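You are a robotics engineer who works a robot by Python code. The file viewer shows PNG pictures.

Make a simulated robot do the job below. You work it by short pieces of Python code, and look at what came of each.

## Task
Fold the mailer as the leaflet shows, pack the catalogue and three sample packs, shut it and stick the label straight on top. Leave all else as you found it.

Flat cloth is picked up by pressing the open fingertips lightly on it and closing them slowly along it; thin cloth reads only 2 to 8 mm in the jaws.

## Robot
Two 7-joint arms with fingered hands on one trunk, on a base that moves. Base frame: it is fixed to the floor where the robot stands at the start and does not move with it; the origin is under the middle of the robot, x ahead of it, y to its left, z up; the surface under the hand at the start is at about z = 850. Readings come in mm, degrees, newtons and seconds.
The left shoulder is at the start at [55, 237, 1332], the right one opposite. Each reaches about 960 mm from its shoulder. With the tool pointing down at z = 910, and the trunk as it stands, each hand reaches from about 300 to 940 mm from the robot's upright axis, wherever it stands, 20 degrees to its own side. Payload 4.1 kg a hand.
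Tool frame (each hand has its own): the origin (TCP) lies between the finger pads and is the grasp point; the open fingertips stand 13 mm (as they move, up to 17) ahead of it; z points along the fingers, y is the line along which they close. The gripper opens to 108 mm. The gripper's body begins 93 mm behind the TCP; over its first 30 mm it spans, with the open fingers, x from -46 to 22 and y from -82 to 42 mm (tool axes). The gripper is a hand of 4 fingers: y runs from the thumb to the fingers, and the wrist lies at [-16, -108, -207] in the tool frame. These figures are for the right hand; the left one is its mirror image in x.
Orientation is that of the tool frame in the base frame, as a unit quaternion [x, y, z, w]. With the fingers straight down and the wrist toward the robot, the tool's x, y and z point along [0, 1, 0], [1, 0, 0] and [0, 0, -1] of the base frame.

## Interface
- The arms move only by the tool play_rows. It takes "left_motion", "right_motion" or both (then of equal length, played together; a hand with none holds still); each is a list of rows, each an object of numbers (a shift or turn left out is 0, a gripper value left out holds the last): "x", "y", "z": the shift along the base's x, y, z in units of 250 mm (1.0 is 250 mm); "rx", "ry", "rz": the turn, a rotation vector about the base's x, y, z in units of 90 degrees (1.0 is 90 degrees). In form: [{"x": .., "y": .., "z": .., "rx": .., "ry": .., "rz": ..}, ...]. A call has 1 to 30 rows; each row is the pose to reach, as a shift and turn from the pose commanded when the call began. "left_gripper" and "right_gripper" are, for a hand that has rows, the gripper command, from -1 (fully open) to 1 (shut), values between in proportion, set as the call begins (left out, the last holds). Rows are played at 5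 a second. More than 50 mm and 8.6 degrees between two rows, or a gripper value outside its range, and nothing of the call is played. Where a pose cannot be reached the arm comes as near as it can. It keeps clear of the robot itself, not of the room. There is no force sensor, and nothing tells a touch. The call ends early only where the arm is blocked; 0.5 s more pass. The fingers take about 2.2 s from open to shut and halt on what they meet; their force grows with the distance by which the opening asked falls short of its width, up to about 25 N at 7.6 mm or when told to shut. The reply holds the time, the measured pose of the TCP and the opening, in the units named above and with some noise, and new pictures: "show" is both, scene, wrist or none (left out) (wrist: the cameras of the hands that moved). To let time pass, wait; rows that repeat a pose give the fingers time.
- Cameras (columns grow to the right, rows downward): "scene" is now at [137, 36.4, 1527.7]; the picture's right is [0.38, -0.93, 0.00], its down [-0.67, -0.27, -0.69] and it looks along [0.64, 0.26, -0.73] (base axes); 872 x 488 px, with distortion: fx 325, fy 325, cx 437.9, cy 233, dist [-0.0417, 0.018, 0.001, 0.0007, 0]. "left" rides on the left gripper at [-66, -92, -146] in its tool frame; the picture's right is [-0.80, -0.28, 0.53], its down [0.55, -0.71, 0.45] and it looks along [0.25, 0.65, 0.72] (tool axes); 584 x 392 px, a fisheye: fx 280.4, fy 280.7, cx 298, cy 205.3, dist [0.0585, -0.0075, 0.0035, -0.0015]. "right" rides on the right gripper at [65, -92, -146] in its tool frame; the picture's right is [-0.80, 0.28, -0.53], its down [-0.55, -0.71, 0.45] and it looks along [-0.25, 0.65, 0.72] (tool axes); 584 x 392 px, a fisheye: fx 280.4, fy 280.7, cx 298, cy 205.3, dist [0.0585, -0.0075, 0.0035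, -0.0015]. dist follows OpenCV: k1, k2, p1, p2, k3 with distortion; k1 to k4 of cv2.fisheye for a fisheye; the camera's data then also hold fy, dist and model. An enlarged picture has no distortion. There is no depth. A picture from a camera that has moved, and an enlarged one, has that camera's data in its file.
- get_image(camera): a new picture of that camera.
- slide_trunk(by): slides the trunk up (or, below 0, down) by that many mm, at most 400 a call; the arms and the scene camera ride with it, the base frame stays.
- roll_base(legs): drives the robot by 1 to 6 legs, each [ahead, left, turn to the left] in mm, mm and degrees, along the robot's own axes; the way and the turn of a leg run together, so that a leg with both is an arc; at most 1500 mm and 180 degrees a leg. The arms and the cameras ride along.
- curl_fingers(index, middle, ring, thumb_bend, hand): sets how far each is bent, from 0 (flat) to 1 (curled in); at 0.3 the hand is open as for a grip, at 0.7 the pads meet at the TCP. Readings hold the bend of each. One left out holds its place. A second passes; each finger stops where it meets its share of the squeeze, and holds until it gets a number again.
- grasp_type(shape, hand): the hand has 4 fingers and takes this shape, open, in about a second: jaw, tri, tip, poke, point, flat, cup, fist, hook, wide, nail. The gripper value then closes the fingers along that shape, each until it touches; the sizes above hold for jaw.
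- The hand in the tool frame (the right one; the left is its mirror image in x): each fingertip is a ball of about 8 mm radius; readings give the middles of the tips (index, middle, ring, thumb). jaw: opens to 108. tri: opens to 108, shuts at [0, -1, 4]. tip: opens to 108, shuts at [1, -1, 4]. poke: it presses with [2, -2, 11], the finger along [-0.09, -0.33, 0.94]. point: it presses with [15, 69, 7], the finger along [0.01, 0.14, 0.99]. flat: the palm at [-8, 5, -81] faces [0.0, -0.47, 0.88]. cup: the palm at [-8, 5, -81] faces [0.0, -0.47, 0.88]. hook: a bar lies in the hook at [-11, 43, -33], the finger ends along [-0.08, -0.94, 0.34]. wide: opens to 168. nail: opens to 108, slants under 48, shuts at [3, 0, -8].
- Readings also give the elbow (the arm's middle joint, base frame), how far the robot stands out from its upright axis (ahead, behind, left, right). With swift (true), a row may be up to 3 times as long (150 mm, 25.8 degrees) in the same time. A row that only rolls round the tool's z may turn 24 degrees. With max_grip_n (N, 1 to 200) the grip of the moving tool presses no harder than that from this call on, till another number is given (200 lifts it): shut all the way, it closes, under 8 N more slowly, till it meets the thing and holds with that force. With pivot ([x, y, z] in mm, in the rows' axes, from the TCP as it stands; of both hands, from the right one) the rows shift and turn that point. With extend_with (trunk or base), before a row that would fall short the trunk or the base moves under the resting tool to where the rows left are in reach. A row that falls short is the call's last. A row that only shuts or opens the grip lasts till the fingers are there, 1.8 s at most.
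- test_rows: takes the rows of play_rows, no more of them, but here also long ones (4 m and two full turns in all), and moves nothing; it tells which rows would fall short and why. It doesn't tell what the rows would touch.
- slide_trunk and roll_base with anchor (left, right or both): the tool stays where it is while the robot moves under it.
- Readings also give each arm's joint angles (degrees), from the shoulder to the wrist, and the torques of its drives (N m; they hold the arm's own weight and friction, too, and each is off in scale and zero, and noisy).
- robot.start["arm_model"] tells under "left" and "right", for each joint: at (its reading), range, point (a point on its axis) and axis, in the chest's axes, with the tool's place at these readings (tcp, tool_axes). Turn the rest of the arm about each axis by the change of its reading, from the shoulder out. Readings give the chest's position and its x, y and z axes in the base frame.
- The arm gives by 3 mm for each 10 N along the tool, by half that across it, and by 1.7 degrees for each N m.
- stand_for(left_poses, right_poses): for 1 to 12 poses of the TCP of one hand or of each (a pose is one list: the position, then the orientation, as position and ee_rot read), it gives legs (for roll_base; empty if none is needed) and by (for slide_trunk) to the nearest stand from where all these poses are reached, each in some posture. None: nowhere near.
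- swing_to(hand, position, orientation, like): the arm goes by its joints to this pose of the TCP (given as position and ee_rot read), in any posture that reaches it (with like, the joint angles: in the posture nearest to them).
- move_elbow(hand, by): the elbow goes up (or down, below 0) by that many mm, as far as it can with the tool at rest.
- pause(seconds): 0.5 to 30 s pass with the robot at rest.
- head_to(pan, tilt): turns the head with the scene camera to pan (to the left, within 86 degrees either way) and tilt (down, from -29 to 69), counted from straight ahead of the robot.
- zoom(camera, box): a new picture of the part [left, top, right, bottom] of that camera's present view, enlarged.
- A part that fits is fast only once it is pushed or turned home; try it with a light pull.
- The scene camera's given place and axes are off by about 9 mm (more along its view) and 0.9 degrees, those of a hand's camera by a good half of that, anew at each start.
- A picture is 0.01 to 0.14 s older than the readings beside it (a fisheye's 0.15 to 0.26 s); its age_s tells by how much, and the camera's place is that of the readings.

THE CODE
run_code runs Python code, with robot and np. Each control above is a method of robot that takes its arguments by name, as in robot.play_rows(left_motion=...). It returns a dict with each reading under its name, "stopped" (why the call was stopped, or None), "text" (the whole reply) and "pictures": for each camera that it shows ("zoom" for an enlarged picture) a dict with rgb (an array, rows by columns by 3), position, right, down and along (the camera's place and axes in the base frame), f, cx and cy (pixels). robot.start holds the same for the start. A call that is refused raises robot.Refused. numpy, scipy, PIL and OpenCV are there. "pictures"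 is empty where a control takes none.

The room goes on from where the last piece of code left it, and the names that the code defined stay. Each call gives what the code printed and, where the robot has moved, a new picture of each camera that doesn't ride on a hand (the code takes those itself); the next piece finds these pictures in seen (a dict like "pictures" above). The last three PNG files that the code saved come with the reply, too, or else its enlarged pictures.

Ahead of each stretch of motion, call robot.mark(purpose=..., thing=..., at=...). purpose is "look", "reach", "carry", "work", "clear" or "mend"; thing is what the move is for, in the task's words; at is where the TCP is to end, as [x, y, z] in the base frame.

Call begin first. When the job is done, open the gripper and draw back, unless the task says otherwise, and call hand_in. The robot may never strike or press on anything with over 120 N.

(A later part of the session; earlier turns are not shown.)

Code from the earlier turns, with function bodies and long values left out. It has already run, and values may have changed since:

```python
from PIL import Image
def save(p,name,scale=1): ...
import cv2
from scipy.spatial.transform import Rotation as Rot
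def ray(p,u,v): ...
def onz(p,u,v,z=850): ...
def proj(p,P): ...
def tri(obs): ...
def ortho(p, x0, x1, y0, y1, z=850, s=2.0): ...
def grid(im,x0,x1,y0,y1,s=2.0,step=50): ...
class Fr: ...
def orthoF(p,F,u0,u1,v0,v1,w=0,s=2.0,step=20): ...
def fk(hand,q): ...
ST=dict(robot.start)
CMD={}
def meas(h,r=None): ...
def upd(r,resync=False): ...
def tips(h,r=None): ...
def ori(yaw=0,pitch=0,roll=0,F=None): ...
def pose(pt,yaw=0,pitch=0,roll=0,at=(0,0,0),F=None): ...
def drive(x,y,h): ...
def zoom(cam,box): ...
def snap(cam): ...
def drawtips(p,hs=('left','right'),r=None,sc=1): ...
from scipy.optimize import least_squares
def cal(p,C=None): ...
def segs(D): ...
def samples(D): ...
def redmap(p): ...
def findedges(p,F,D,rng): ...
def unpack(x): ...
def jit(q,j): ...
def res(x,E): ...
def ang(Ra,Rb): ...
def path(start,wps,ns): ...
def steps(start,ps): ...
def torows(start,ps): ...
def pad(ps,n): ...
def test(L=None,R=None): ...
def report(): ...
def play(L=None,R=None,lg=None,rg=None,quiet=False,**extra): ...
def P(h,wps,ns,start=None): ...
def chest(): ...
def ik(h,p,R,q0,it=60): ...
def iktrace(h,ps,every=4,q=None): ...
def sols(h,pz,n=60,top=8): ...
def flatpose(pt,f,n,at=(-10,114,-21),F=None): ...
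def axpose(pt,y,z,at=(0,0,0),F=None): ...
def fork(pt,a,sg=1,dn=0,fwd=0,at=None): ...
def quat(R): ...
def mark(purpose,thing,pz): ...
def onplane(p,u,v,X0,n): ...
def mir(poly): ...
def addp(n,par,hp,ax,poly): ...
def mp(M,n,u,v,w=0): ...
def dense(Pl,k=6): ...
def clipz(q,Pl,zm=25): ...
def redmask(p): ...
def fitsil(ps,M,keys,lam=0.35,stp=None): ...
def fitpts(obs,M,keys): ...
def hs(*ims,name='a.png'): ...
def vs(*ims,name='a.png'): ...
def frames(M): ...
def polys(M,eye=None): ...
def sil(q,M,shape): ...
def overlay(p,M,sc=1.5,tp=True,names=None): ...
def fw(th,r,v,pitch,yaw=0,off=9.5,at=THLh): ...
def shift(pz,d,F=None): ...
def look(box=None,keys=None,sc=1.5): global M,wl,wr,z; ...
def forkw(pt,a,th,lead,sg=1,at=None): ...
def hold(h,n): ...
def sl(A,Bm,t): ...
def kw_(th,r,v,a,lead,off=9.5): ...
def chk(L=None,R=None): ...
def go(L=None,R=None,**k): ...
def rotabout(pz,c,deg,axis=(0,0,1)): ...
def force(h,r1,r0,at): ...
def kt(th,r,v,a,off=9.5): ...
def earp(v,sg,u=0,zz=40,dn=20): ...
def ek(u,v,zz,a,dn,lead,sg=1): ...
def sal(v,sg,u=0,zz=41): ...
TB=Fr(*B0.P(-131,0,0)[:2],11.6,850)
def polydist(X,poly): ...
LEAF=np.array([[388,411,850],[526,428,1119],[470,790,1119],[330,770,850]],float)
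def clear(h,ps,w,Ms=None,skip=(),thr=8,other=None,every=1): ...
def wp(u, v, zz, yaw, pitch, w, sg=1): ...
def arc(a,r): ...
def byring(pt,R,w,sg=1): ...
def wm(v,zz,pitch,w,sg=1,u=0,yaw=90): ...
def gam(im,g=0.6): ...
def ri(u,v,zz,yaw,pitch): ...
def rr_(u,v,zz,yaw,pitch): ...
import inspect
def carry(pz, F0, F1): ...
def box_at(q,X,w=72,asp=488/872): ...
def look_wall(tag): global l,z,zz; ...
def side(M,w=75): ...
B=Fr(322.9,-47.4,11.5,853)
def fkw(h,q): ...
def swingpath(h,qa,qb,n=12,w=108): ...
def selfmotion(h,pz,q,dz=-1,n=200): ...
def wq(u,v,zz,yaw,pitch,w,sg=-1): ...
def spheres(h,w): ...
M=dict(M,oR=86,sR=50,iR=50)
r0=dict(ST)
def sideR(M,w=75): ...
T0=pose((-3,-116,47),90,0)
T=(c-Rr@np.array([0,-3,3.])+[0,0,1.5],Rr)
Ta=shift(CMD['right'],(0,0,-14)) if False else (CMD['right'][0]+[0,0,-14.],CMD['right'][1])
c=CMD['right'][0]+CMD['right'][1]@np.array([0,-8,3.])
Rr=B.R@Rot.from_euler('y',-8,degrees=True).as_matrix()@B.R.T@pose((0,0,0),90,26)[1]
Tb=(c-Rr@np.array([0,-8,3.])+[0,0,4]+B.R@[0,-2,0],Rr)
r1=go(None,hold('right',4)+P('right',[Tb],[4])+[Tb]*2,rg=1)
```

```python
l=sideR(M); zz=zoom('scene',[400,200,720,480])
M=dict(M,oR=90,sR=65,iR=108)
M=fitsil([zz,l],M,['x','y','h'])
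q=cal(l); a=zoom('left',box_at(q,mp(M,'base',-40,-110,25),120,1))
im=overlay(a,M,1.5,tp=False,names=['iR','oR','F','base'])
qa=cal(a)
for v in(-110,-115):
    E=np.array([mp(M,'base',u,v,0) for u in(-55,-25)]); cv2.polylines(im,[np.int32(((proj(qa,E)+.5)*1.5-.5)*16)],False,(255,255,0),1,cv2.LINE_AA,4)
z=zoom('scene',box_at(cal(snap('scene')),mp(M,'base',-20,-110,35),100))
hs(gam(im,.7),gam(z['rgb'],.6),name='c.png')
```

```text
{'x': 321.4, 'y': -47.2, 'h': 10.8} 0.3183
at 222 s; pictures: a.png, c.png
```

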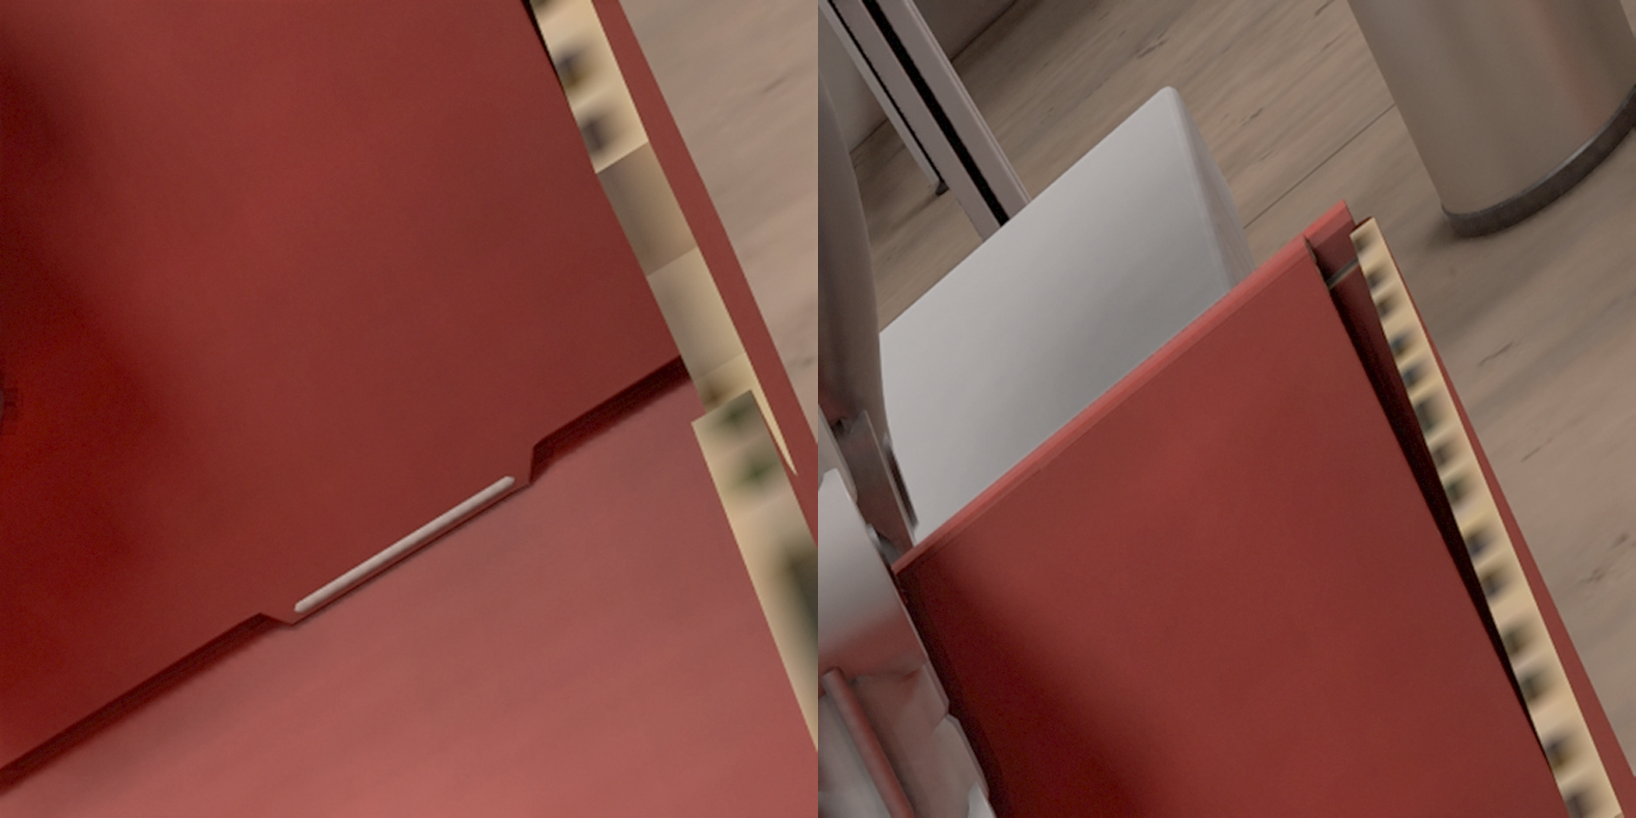

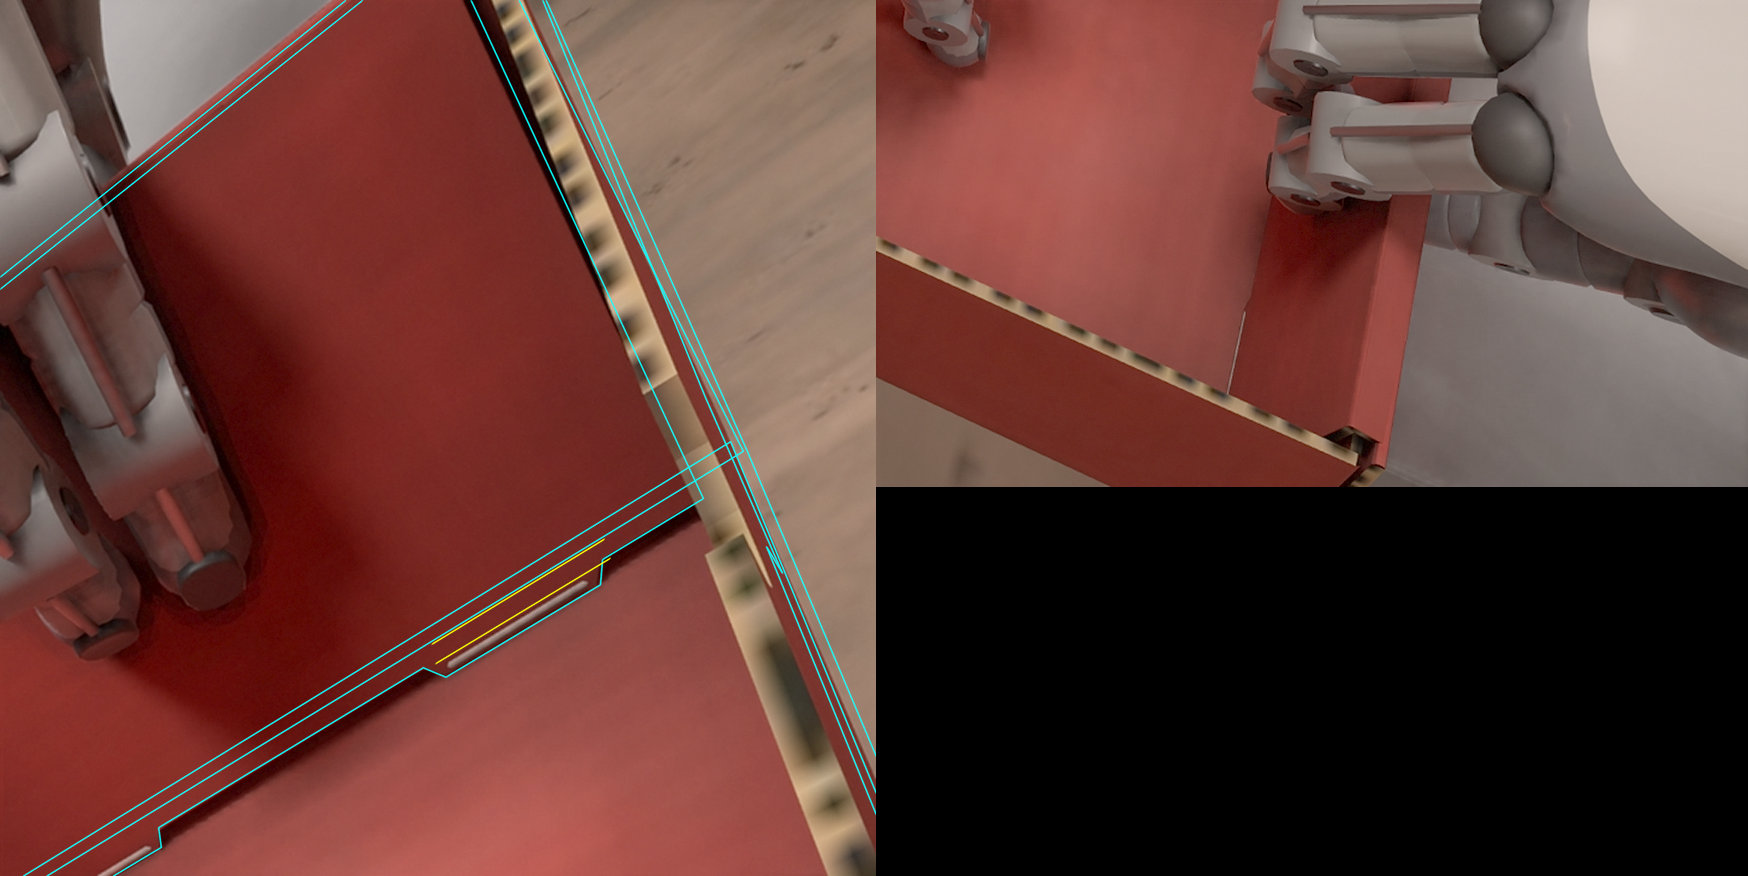

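```python
at=np.array([0,-6,3.]); c=CMD['right'][0]+CMD['right'][1]@at
Rr=B.R@Rot.from_euler('y',-24,degrees=True).as_matrix()@B.R.T@pose((0,0,0),90,34)[1]
Tb=(c-Rr@at+[0,0,1]+B.R@[0,-2,0],Rr)
Rp=P('right',[Tb],[4])+[Tb]*2
iktrace('right',Rp,3); clear('right',Rp,10,skip=('iR',),every=5)
r1=go(None,Rp); print(ST['right_fingertips'],force('right',r1,r0,(0,0,0)))
l=sideR(M)
```

```text
2 [ 14.  59. -47. 123. 107. -26. -87.] 0.0 elb [-244. -569.  271.] wr [ -31. -325.  156.]
5 [ 11.  58. -44. 122. 110. -27. -94.] 0.0 elb [-255. -567.  263.] wr [ -36. -328.  149.]
   right eFR 0:idxT-3 5:idxT-5
   right eKR 0:midT-3 5:midT-3
   right oR 0:rngP+2 5:idxP-1
   right sR 0:rngP+0 5:idxP-7
right 6 [1.  5.5]
every row is in reach
t 226.0
left tcpB [-1.2 34.7 11.5] errB [ 0.8 -2.3  7.5] ang 1.2 w 100.0 q [15.4, 26.0, -42.8, 121.2, 45.7, -75.4, -22.7] elbB [-264.  367.  140.]
   tipsB [[1.5, -26.3, 8.8], [20.8, -25.6, 8.5], [23.5, 47.9, 69.9], [-6.7, 92.0, 8.5]] bend [0.31, 0.29, 0.95, 0.36]
right tcpB [  -4.  -121.    39.2] errB [ 1.3  1.7 -2.1] ang 2.8 w 16.3 q [13.1, 59.4, -47.4, 123.7, 106.5, -24.4, -87.4] elbB [-246. -571.  271.]
   tipsB [[-12.8, -108.7, 40.5], [2.6, -108.9, 45.7], [-0.8, -162.7, 102.9], [-2.6, -131.0, 32.0]] bend [0.67, 0.67, 1.0, 0.63]
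[[7.8, 12.8, 2.8], [-8.5, 12.2, 3.5], [-27.0, -3.9, -71.2], [1.3, -12.3, 0.7]] (array([ 5.6, 12.9, -1.8]), array([-7.4,  6.6, -0.4, -0.7,  0. , -1.4, -0.8]), array([-4.2,  0.9,  0.4,  1.3,  0.3, -0.2, -1. ]))
at 226 s; pictures: scene, a.png
```

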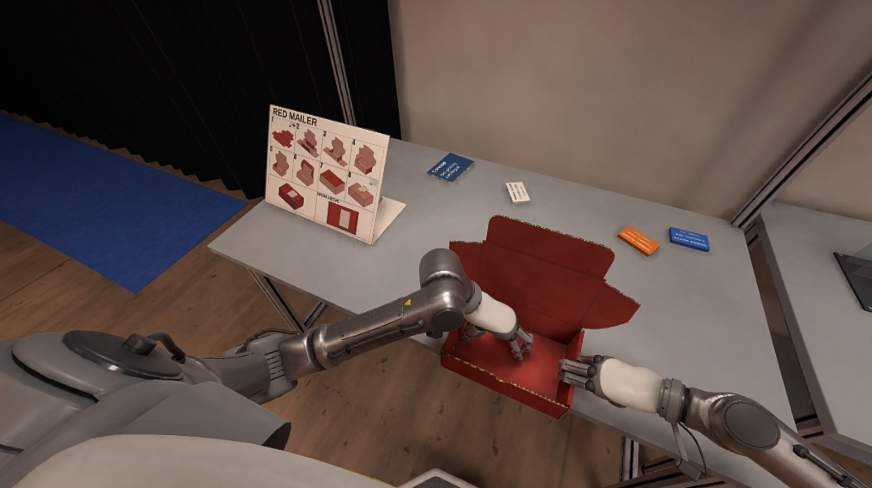

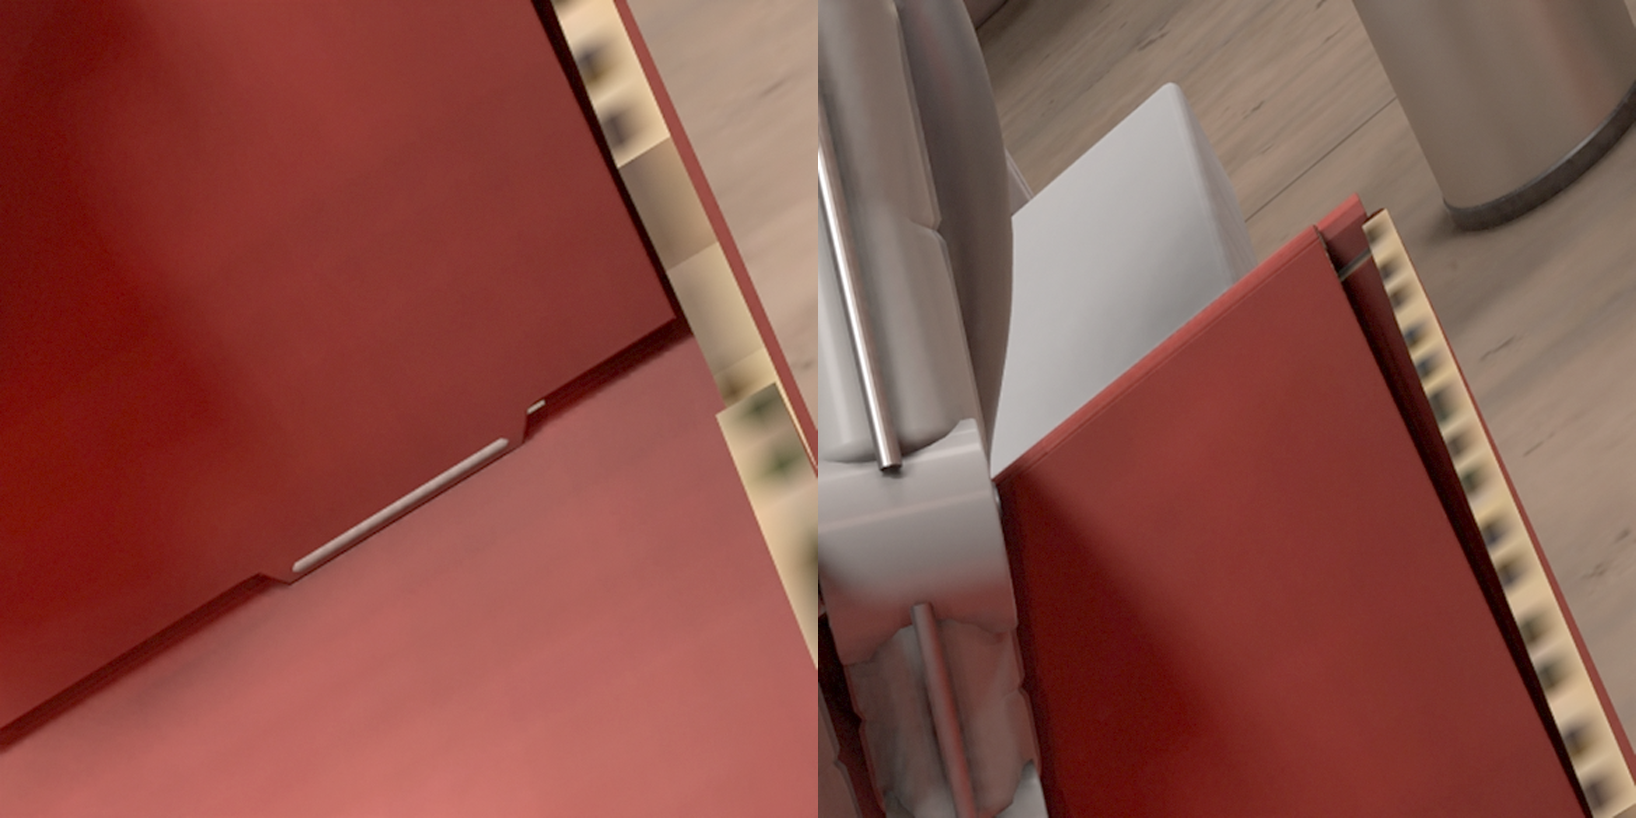

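```python
T=pose((-3,-117,46),90,0)
Rp=P('right',[T],[7])
mark('mend','mailer: right inner side panel, tabs into slots',T)
r1=go(None,Rp,rg=1-2*24/108)
mark('work','mailer: right inner side panel, tabs into slots',T)
r1=go(None,hold('right',6),rg=1); print(ST['right_fingertips'],force('right',r1,r0,(0,0,0)))
l=sideR(M)
```

```text
right 7 [1.4 7.6]
every row is in reach
t 228.5
left tcpB [-0.2 34.5 10.8] errB [ 1.8 -2.5  6.8] ang 1.4 w 100.4 q [15.2, 26.0, -42.7, 121.1, 45.8, -75.1, -22.8] elbB [-262.  367.  138.]
   tipsB [[2.7, -26.5, 8.4], [22.3, -23.9, 7.9], [24.4, 48.0, 69.2], [-5.9, 91.7, 7.6]] bend [0.31, 0.3, 0.95, 0.36]
right tcpB [  -4.2 -117.2   45.4] errB [-1.2 -0.2 -0.6] ang 0.3 w 24.3 q [30.9, 53.9, -59.8, 129.4, 61.4, -54.6, -15.6] elbB [-149. -530.  281.]
   tipsB [[-11.9, -101.3, 42.5], [4.7, -100.3, 41.4], [23.2, -122.1, 114.4], [-4.8, -134.0, 43.8]] bend [0.65, 0.64, 1.0, 0.6]
right 6 [0. 0.]
every row is in reach
t 231.5
left tcpB [ 0.1 34.7 10.7] errB [ 2.1 -2.3  6.7] ang 1.3 w 99.9 q [15.3, 26.0, -42.8, 121.1, 45.8, -75.2, -22.8] elbB [-264.  366.  140.]
   tipsB [[3.0, -26.4, 8.1], [21.3, -23.7, 7.3], [24.7, 48.0, 69.1], [-5.6, 91.9, 7.6]] bend [0.31, 0.3, 0.95, 0.36]
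right tcpB [  -4.2 -116.8   45. ] errB [-1.2  0.2 -1. ] ang 0.3 w 4.8 q [30.8, 53.9, -59.8, 129.3, 61.4, -54.5, -15.7] elbB [-149. -530.  281.]
   tipsB [[-13.6, -111.7, 40.7], [6.3, -112.2, 40.9], [22.7, -122.1, 116.2], [-4.1, -131.2, 43.2]] bend [0.71, 0.71, 1.0, 0.63]
[[9.5, 5.1, 4.3], [-10.5, 4.7, 4.1], [-26.9, -5.0, -71.2], [-0.1, -14.4, 1.8]] (array([-0.1,  0.9, -3.3]), array([ 1.7,  0. ,  0.9,  0.8, -0.1,  0.1, -0.1]), array([ 0.6, -0.3, -0.1,  0.1,  0. , -0.1, -0.1]))
Traceback (most recent call last):
  File "code113", line 7, in <module>
    l=sideR(M)
  File "code105", line 7, in sideR
    a=zoom('left',box_at(q,mp(M,'base',-45,-110,8),w,1)); b=zoom('left',box_at(q,mp(M,'base',-60,-113,70),w,1))
                                                            ~~~~^^^^^^^^^^^^^^^^^^^^^^^^^^^^^^^^^^^^^^^^^^^^^^^
  File "code9", line 5, in zoom
    p=dict(robot.zoom(camera=cam,box=[int(b) for b in box])['pictures']['zoom']); p['cam']=cam; return p
           ~~~~~~~~~~^^^^^^^^^^^^^^^^^^^^^^^^^^^^^^^^^^^^^^
Refused: -1 is not a number from 0 to 392
at 232 s; pictures: scene, 476_zoom.png
```

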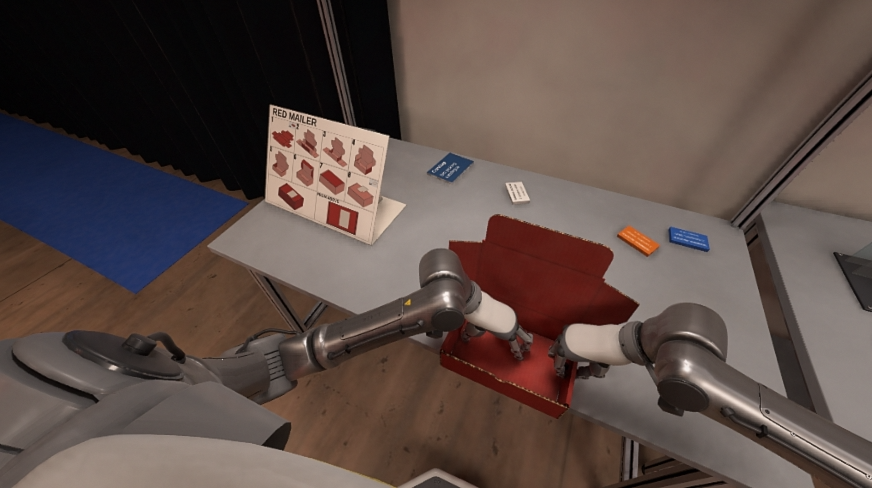

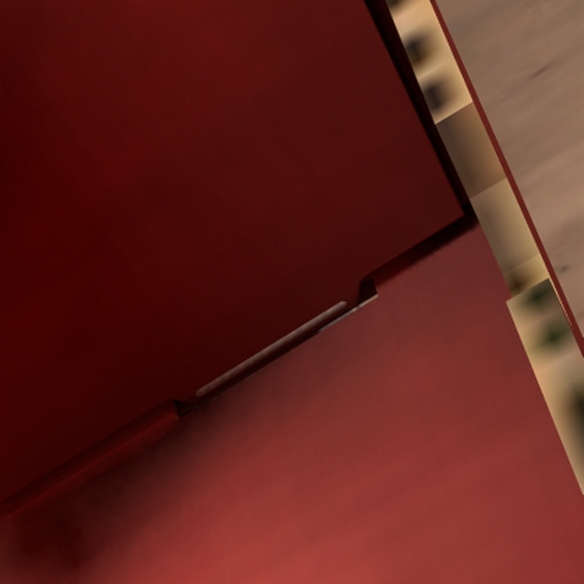

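```python
def box_at(q,X,w=72,asp=488/872):
    c=proj(q,np.atleast_2d(X))[0]; H_,W_=q['rgb'].shape[:2]; h_=w*asp
    x0=float(np.clip(c[0]-w/2,0,W_-w)); y0=float(np.clip(c[1]-h_/2,0,H_-h_)); return [x0,y0,x0+w,y0+h_]
T=pose((-3,-122,30),90,0)
mark('work','mailer: press the right tabs into the slots',T)
r1=go(None,P('right',[T],[3])+[T],max_grip_n=9); print(ST['right_fingertips'],force('right',r1,r0,(0,0,0)))
a1=zoom('left',box_at(cal(l),mp(M,'base',-45,-110,8),75,1))
r1=go(None,hold('right',5),rg=1-2*40/108); print(ST['right_fingertips'],force('right',r1,r0,(0,0,0)))
l=sideR(M); Image.fromarray(gam(a1['rgb'],.6)).save('b.png')
```

```text
right 4 [7. 0.]
every row is in reach
t 233.4
left tcpB [-0.6 33.8 10.5] errB [ 1.4 -3.2  6.5] ang 1.4 w 100.0 q [15.4, 26.0, -42.7, 120.9, 45.9, -75.1, -22.9] elbB [-264.  366.  140.]
   tipsB [[2.4, -27.3, 7.9], [22.8, -24.5, 8.1], [23.9, 47.2, 69.0], [-6.3, 91.0, 7.4]] bend [0.31, 0.3, 0.95, 0.36]
right tcpB [  -2.2 -116.8   37.6] errB [0.8 5.2 7.6] ang 0.5 w 7.5 q [30.3, 53.6, -60.3, 128.2, 61.0, -53.5, -17.0] elbB [-150. -526.  275.]
   tipsB [[-12.9, -111.5, 33.6], [7.2, -110.9, 34.0], [24.5, -121.0, 109.1], [-1.9, -131.5, 34.5]] bend [0.7, 0.71, 1.0, 0.63]
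[[10.7, 5.3, 4.0], [-9.4, 5.9, 3.7], [-27.2, -3.9, -71.3], [-0.3, -14.7, 3.0]] (array([-0.4,  6.4, 19.2]), array([-8.1,  3.7, -6.8, -6.1, -0.4, -3.3, -0.2]), array([-0.8, -0.8, -0.6,  0.8, -0.5, -0.1,  0.1]))
right 5 [0. 0.]
every row is in reach
t 236.2
left tcpB [-0.3 33.3 10.4] errB [ 1.7 -3.7  6.4] ang 1.5 w 100.1 q [15.3, 26.0, -42.6, 120.8, 45.8, -74.9, -22.9] elbB [-264.  366.  140.]
   tipsB [[2.8, -27.8, 7.8], [21.3, -24.0, 7.8], [24.1, 46.7, 68.9], [-5.5, 90.9, 7.1]] bend [0.31, 0.3, 0.95, 0.36]
right tcpB [  -3.1 -119.2   41.4] errB [-0.1  2.8 11.4] ang 2.1 w 42.8 q [29.5, 54.1, -59.8, 129.1, 59.2, -52.8, -16.8] elbB [-154. -532.  277.]
   tipsB [[-12.8, -91.0, 38.0], [6.2, -91.9, 38.4], [20.5, -128.1, 102.4], [-1.5, -148.1, 38.5]] bend [0.55, 0.55, 0.95, 0.53]
[[9.9, 28.1, 3.5], [-9.1, 27.3, 3.7], [-25.7, -7.9, -60.3], [-1.7, -29.0, 2.5]] (array([ 2.8, -5.9, 32.7]), array([-11.2,  -1.6, -11.6,  -7. ,   1.9,  -2.4,   0. ]), array([ 0.5,  0.2, -0. , -0.4,  0. ,  0. ,  0.1]))
at 237 s; pictures: scene, a.png, b.png
```

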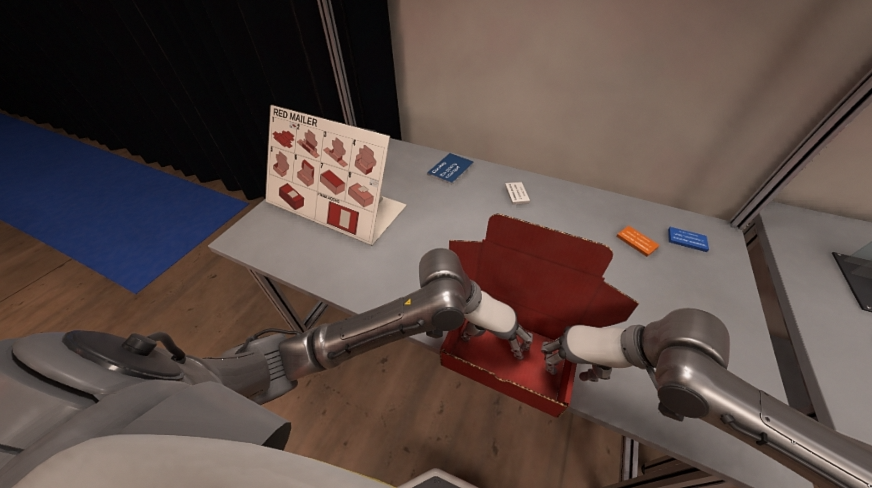

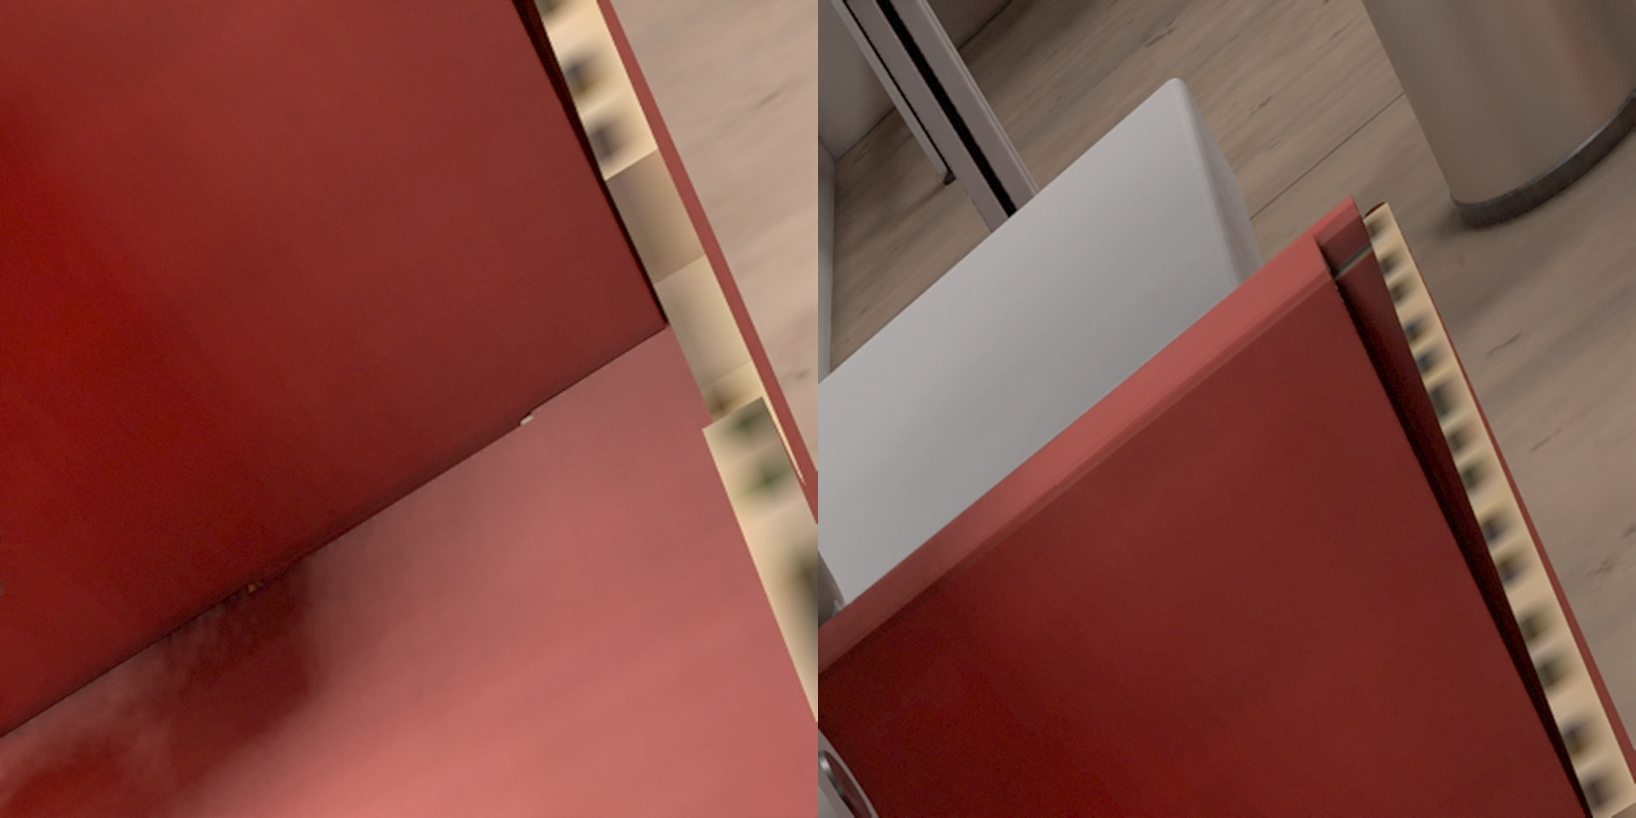

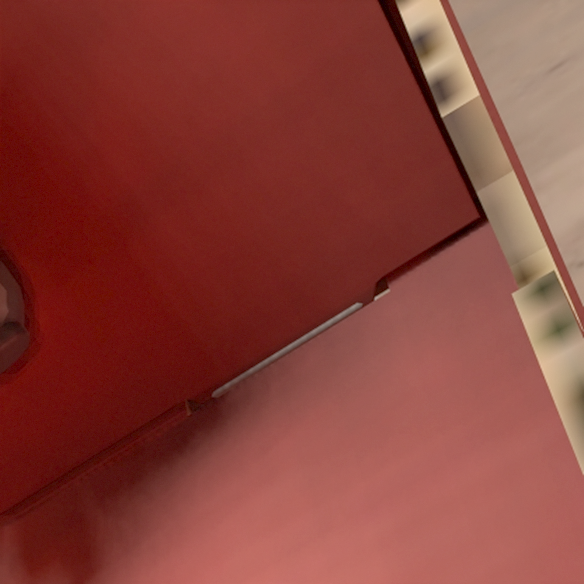

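```python
print({k:v for k,v in ST.items() if k not in('text',) and not k.startswith(('left','right'))})
p=snap('scene'); pq=cal(p)
Zc=zoom('scene',[415,143,490,190]); Zw=zoom('scene',[485,172,550,212]); Zo=zoom('scene',[605,215,725,265])
for i,n in((Zc,'a.png'),(Zw,'b.png'),(Zo,'c.png')): Image.fromarray(gam(i['rgb'],.8)).resize((i['rgb'].shape[1]*3//2,i['rgb'].shape[0]*3//2),Image.LANCZOS).save(n)
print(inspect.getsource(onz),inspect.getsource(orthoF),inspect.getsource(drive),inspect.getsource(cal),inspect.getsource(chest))
```

```text
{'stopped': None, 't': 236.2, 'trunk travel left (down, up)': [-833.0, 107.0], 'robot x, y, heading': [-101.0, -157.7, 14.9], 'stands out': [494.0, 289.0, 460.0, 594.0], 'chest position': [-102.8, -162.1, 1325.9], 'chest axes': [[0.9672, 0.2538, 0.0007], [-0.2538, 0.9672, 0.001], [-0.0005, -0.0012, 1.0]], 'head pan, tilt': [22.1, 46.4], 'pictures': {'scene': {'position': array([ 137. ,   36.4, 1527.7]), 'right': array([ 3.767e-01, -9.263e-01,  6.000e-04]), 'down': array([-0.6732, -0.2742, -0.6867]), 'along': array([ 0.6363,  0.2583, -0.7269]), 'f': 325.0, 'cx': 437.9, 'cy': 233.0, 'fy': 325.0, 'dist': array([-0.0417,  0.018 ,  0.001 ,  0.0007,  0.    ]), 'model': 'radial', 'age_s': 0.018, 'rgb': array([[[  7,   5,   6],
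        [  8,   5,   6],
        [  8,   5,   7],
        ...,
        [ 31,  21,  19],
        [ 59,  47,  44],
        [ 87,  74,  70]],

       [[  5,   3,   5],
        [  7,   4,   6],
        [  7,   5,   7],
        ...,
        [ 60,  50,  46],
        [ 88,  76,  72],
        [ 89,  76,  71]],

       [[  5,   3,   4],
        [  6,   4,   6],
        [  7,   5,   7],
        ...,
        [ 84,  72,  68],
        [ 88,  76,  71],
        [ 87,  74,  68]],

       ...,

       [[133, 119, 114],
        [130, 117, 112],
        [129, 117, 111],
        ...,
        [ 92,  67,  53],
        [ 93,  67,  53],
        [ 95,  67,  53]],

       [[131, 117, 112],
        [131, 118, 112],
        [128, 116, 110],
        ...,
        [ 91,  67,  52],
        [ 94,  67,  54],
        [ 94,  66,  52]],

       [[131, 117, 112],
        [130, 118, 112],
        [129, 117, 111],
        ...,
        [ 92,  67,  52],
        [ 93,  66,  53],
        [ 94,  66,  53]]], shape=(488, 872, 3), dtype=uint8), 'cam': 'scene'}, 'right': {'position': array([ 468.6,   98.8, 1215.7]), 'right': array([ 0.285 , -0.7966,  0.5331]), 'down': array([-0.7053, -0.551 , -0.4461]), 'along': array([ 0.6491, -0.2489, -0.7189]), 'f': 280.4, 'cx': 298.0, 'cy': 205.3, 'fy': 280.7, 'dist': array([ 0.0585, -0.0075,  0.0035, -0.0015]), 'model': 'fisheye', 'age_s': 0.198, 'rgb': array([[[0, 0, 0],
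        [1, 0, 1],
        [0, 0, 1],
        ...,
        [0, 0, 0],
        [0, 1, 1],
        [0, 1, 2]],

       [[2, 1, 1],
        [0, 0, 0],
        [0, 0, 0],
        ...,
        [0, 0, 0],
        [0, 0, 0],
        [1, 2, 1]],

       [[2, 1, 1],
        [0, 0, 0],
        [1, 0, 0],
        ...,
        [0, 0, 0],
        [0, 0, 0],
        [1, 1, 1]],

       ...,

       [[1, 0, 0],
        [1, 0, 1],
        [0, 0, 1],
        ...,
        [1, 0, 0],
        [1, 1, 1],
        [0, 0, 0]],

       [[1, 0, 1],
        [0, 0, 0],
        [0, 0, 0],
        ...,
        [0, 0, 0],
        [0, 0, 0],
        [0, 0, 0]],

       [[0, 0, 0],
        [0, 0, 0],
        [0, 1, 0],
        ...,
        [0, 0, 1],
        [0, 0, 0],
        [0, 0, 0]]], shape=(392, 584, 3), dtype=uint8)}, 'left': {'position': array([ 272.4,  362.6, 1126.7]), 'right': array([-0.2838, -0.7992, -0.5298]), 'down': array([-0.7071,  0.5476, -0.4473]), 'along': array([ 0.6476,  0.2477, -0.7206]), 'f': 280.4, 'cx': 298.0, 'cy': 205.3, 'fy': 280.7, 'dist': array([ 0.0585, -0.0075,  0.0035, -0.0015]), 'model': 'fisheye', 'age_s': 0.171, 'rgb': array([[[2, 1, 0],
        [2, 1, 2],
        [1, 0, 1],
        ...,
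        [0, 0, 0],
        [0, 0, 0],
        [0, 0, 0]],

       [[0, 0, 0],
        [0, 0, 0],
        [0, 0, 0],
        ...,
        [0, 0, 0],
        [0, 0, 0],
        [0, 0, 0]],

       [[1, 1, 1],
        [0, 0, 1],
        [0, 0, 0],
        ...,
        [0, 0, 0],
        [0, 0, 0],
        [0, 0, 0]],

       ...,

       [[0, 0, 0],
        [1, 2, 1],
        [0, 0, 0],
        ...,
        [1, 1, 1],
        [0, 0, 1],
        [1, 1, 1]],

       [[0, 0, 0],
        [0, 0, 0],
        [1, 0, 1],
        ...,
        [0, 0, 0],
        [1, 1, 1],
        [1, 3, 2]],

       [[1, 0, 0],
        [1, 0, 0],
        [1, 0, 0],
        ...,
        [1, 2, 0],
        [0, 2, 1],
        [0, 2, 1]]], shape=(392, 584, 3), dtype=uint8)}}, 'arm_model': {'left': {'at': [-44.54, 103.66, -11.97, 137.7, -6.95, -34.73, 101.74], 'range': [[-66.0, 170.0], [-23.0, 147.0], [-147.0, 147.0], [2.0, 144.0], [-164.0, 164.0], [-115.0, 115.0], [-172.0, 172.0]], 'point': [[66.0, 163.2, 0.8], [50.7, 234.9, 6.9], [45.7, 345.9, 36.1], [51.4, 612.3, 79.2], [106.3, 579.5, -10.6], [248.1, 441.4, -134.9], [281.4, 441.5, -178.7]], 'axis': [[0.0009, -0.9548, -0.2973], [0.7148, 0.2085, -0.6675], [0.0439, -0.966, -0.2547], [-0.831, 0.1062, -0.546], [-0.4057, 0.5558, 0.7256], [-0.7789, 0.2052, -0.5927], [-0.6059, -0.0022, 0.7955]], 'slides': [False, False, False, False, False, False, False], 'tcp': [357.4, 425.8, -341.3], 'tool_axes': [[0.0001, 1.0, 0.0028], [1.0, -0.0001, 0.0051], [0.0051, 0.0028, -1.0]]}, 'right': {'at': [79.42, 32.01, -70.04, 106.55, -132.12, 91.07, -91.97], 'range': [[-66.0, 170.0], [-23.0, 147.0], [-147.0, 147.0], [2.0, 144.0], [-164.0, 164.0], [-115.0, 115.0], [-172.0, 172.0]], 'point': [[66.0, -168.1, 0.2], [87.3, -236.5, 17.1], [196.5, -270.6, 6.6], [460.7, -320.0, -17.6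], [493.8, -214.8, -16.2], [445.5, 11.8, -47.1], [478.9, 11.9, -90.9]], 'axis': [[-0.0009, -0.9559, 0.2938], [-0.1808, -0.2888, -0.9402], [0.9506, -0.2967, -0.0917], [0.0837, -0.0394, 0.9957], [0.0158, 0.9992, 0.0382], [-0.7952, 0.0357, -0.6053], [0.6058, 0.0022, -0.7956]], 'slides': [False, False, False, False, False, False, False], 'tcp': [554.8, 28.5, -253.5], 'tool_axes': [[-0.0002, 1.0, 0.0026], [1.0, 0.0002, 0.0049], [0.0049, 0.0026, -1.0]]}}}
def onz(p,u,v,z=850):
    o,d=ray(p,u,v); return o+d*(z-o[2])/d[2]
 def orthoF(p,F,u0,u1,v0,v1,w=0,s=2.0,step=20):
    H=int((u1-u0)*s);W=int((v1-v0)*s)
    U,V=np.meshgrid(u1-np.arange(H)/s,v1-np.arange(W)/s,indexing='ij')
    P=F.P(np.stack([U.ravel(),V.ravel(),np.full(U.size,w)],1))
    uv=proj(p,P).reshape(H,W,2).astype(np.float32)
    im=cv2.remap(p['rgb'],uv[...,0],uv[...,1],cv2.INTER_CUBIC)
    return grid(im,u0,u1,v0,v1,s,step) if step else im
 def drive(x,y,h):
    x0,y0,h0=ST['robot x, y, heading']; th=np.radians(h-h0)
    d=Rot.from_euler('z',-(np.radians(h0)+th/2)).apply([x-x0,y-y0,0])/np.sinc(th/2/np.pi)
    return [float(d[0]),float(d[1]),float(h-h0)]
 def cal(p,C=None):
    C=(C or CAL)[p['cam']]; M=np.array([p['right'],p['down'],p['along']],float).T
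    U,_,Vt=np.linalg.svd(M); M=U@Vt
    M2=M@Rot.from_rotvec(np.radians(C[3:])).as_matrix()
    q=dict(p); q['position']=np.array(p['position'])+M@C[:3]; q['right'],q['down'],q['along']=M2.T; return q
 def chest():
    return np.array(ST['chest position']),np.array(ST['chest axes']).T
at 239 s; pictures: a.png, b.png, c.png
```

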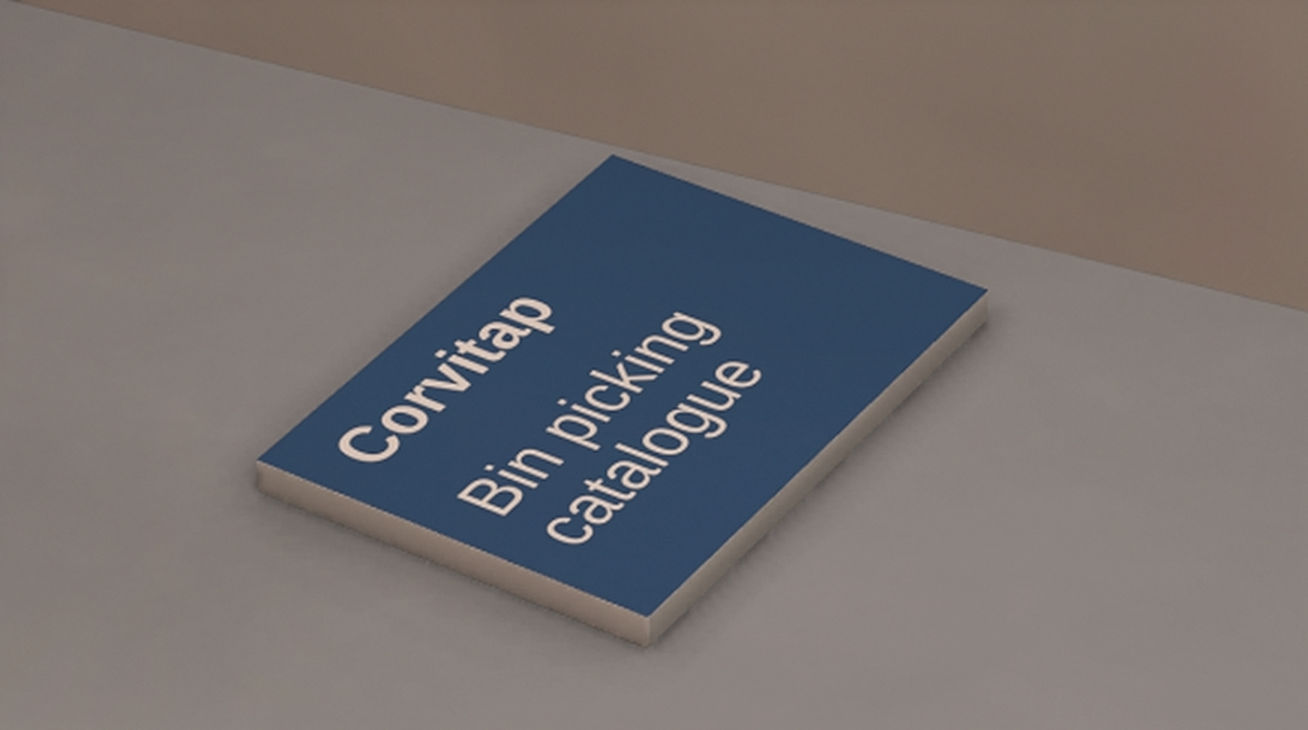

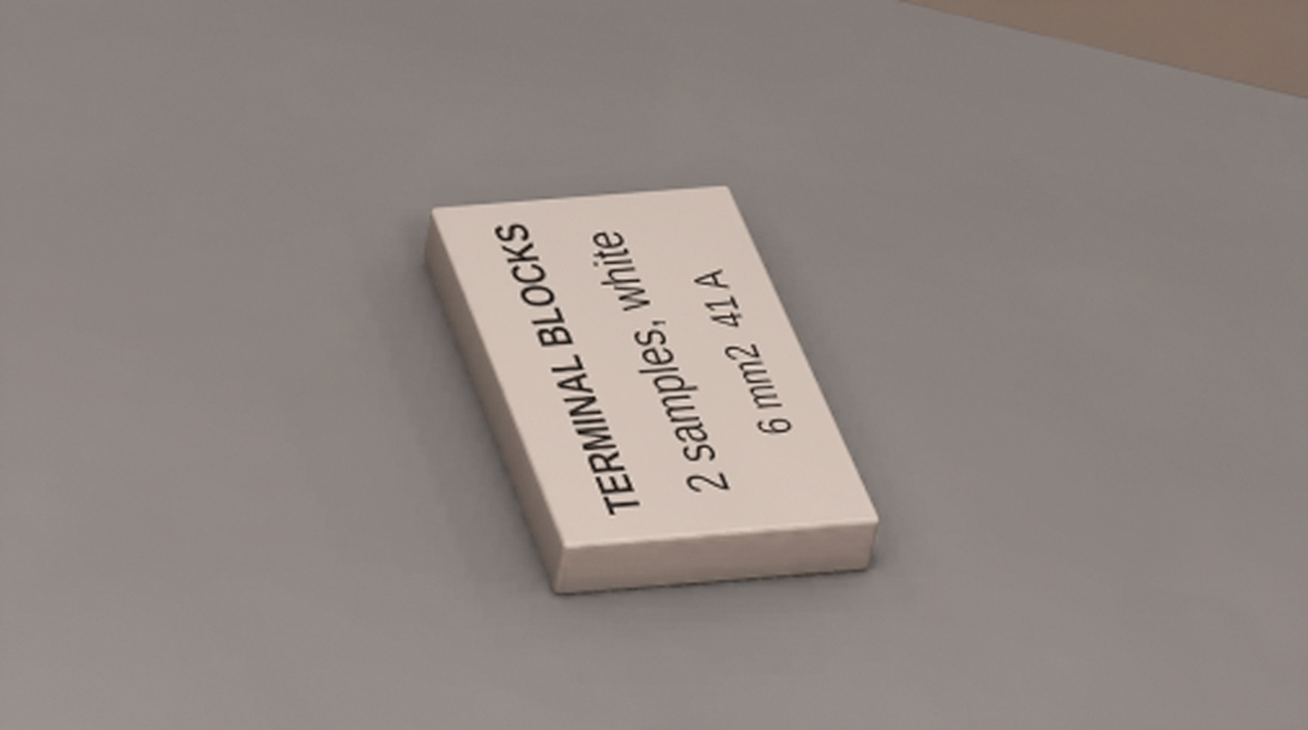

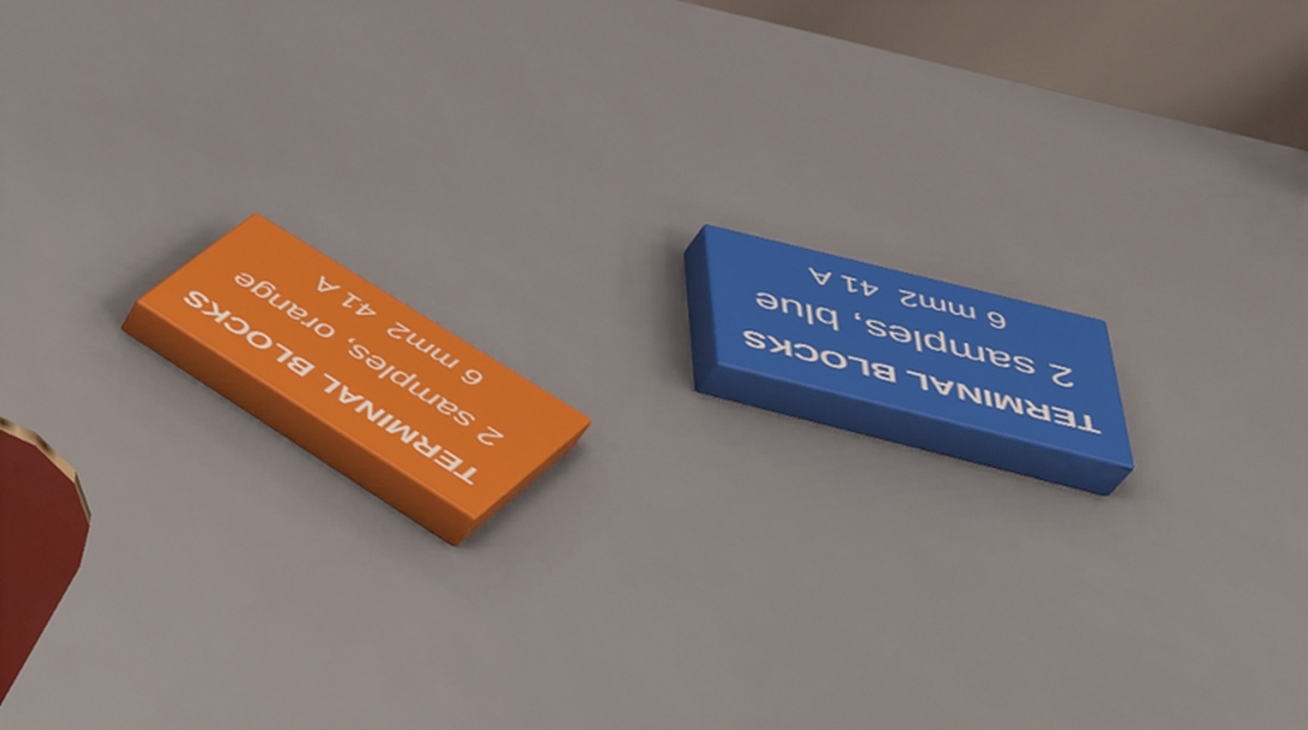

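```python
def cub(o,i,top):  # corner i (0..3) of item o=[x,y,h,L,W,T]
    s=[(1,1),(1,-1),(-1,-1),(-1,1)][i]; return Fr(o[0],o[1],o[2],850).P(s[0]*o[3]/2,s[1]*o[4]/2,o[5] if top else 0)
def fitbox(obs,o0,fix=()):
    def f(o):
        r=[]
        for p,sc,i,top,px in obs:
            q=cal(p); X=cub(o,i,top); r+=list((proj(q,X)[0]-((np.array(px)+.5)/sc-.5))*np.linalg.norm(X-q['position'])/q['f'])
        return np.r_[r,[(o[k]-o0[k])*10 for k in fix]]
    s=least_squares(f,np.array(o0,float)); print(s.x.round(1),np.abs(s.fun).max().round(1)); return s.x
IT={}
IT['cat']=fitbox([(Zc,1.5,0,1,(613,155)),(Zc,1.5,1,1,(988,290)),(Zc,1.5,2,1,(650,616)),(Zc,1.5,3,1,(257,462)),(Zc,1.5,1,0,(986,318)),(Zc,1.5,2,0,(649,647)),(Zc,1.5,3,0,(258,490))],[806,445,0,150,105,11])
IT['white']=fitbox([(Zw,1.5,0,1,(432,209)),(Zw,1.5,1,1,(728,185)),(Zw,1.5,2,1,(879,520)),(Zw,1.5,3,1,(565,545)),(Zw,1.5,0,0,(424,255)),(Zw,1.5,2,0,(870,569)),(Zw,1.5,3,0,(555,594))],[816,190,40,95,60,15])
IT['orange']=fitbox([(Zo,1.5,0,1,(137,301)),(Zo,1.5,1,1,(256,214)),(Zo,1.5,2,1,(592,422)),(Zo,1.5,3,1,(476,518)),(Zo,1.5,0,0,(122,327)),(Zo,1.5,3,0,(457,546))],[836,-190,90,95,60,15])
IT['blue']=fitbox([(Zo,1.5,0,1,(717,363)),(Zo,1.5,1,1,(707,224)),(Zo,1.5,2,1,(1105,321)),(Zo,1.5,3,1,(1134,467)),(Zo,1.5,0,0,(695,391)),(Zo,1.5,3,0,(1109,496)),(Zo,1.5,1,0,(685,251))],[921,-305,100,95,60,15])
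for Z,px in((Zc,(0,2)),(Zc,(1307,310)),(Zo,(680,0)),(Zo,(1307,150))): X=onz(cal(Z),px[0]/1.5,px[1]/1.5); print(X.round(0),TB.inv(X).round(0))
print(TB.o,{k:TB.inv([v[0],v[1],850]).round(0) for k,v in IT.items()},TB.inv(LEAF).round(0),TB.inv([-101,-157.7,0]).round(0), TB.inv([0,0,0]).round(0))
Zl=zoom('scene',[200,90,440,260]); Image.fromarray(gam(Zl['rgb'],.7)).resize((1308,732)).save('a.png')
s0=dict(robot.start['pictures']['scene']); Image.fromarray(gam(s0['rgb'],.7)).resize((1744,976),Image.LANCZOS).save('b.png')
```

```text
[807.3 434.6   2.2 147.8 104.4   7.9] 0.4
[815.7 179.8  42.1  94.4  55.5  11. ] 0.3
[ 825.2 -190.5   72.3   94.4   54.7   10.5] 0.4
[ 915.1 -305.4  102.9   94.1   55.4   11. ] 0.5
[857. 664. 850.] [715. 586.   0.]
[929. 325. 850.] [718. 239.   0.]
[1043. -232.  850.] [ 717. -330.    0.]
[1075. -386.  850.] [ 718. -487.    0.]
[274.23997332 -53.12841213 850.        ] {'cat': array([620., 371.,   0.]), 'white': array([577., 119.,   0.]), 'orange': array([ 512., -245.,    0.]), 'blue': array([ 577., -376.,    0.])} [[205. 432.   0.]
 [343. 421. 269.]
 [361. 787. 269.]
 [220. 795.   0.]] [-389.  -27. -850.] [-258.  107. -850.]
at 241 s; pictures: a.png, b.png
```

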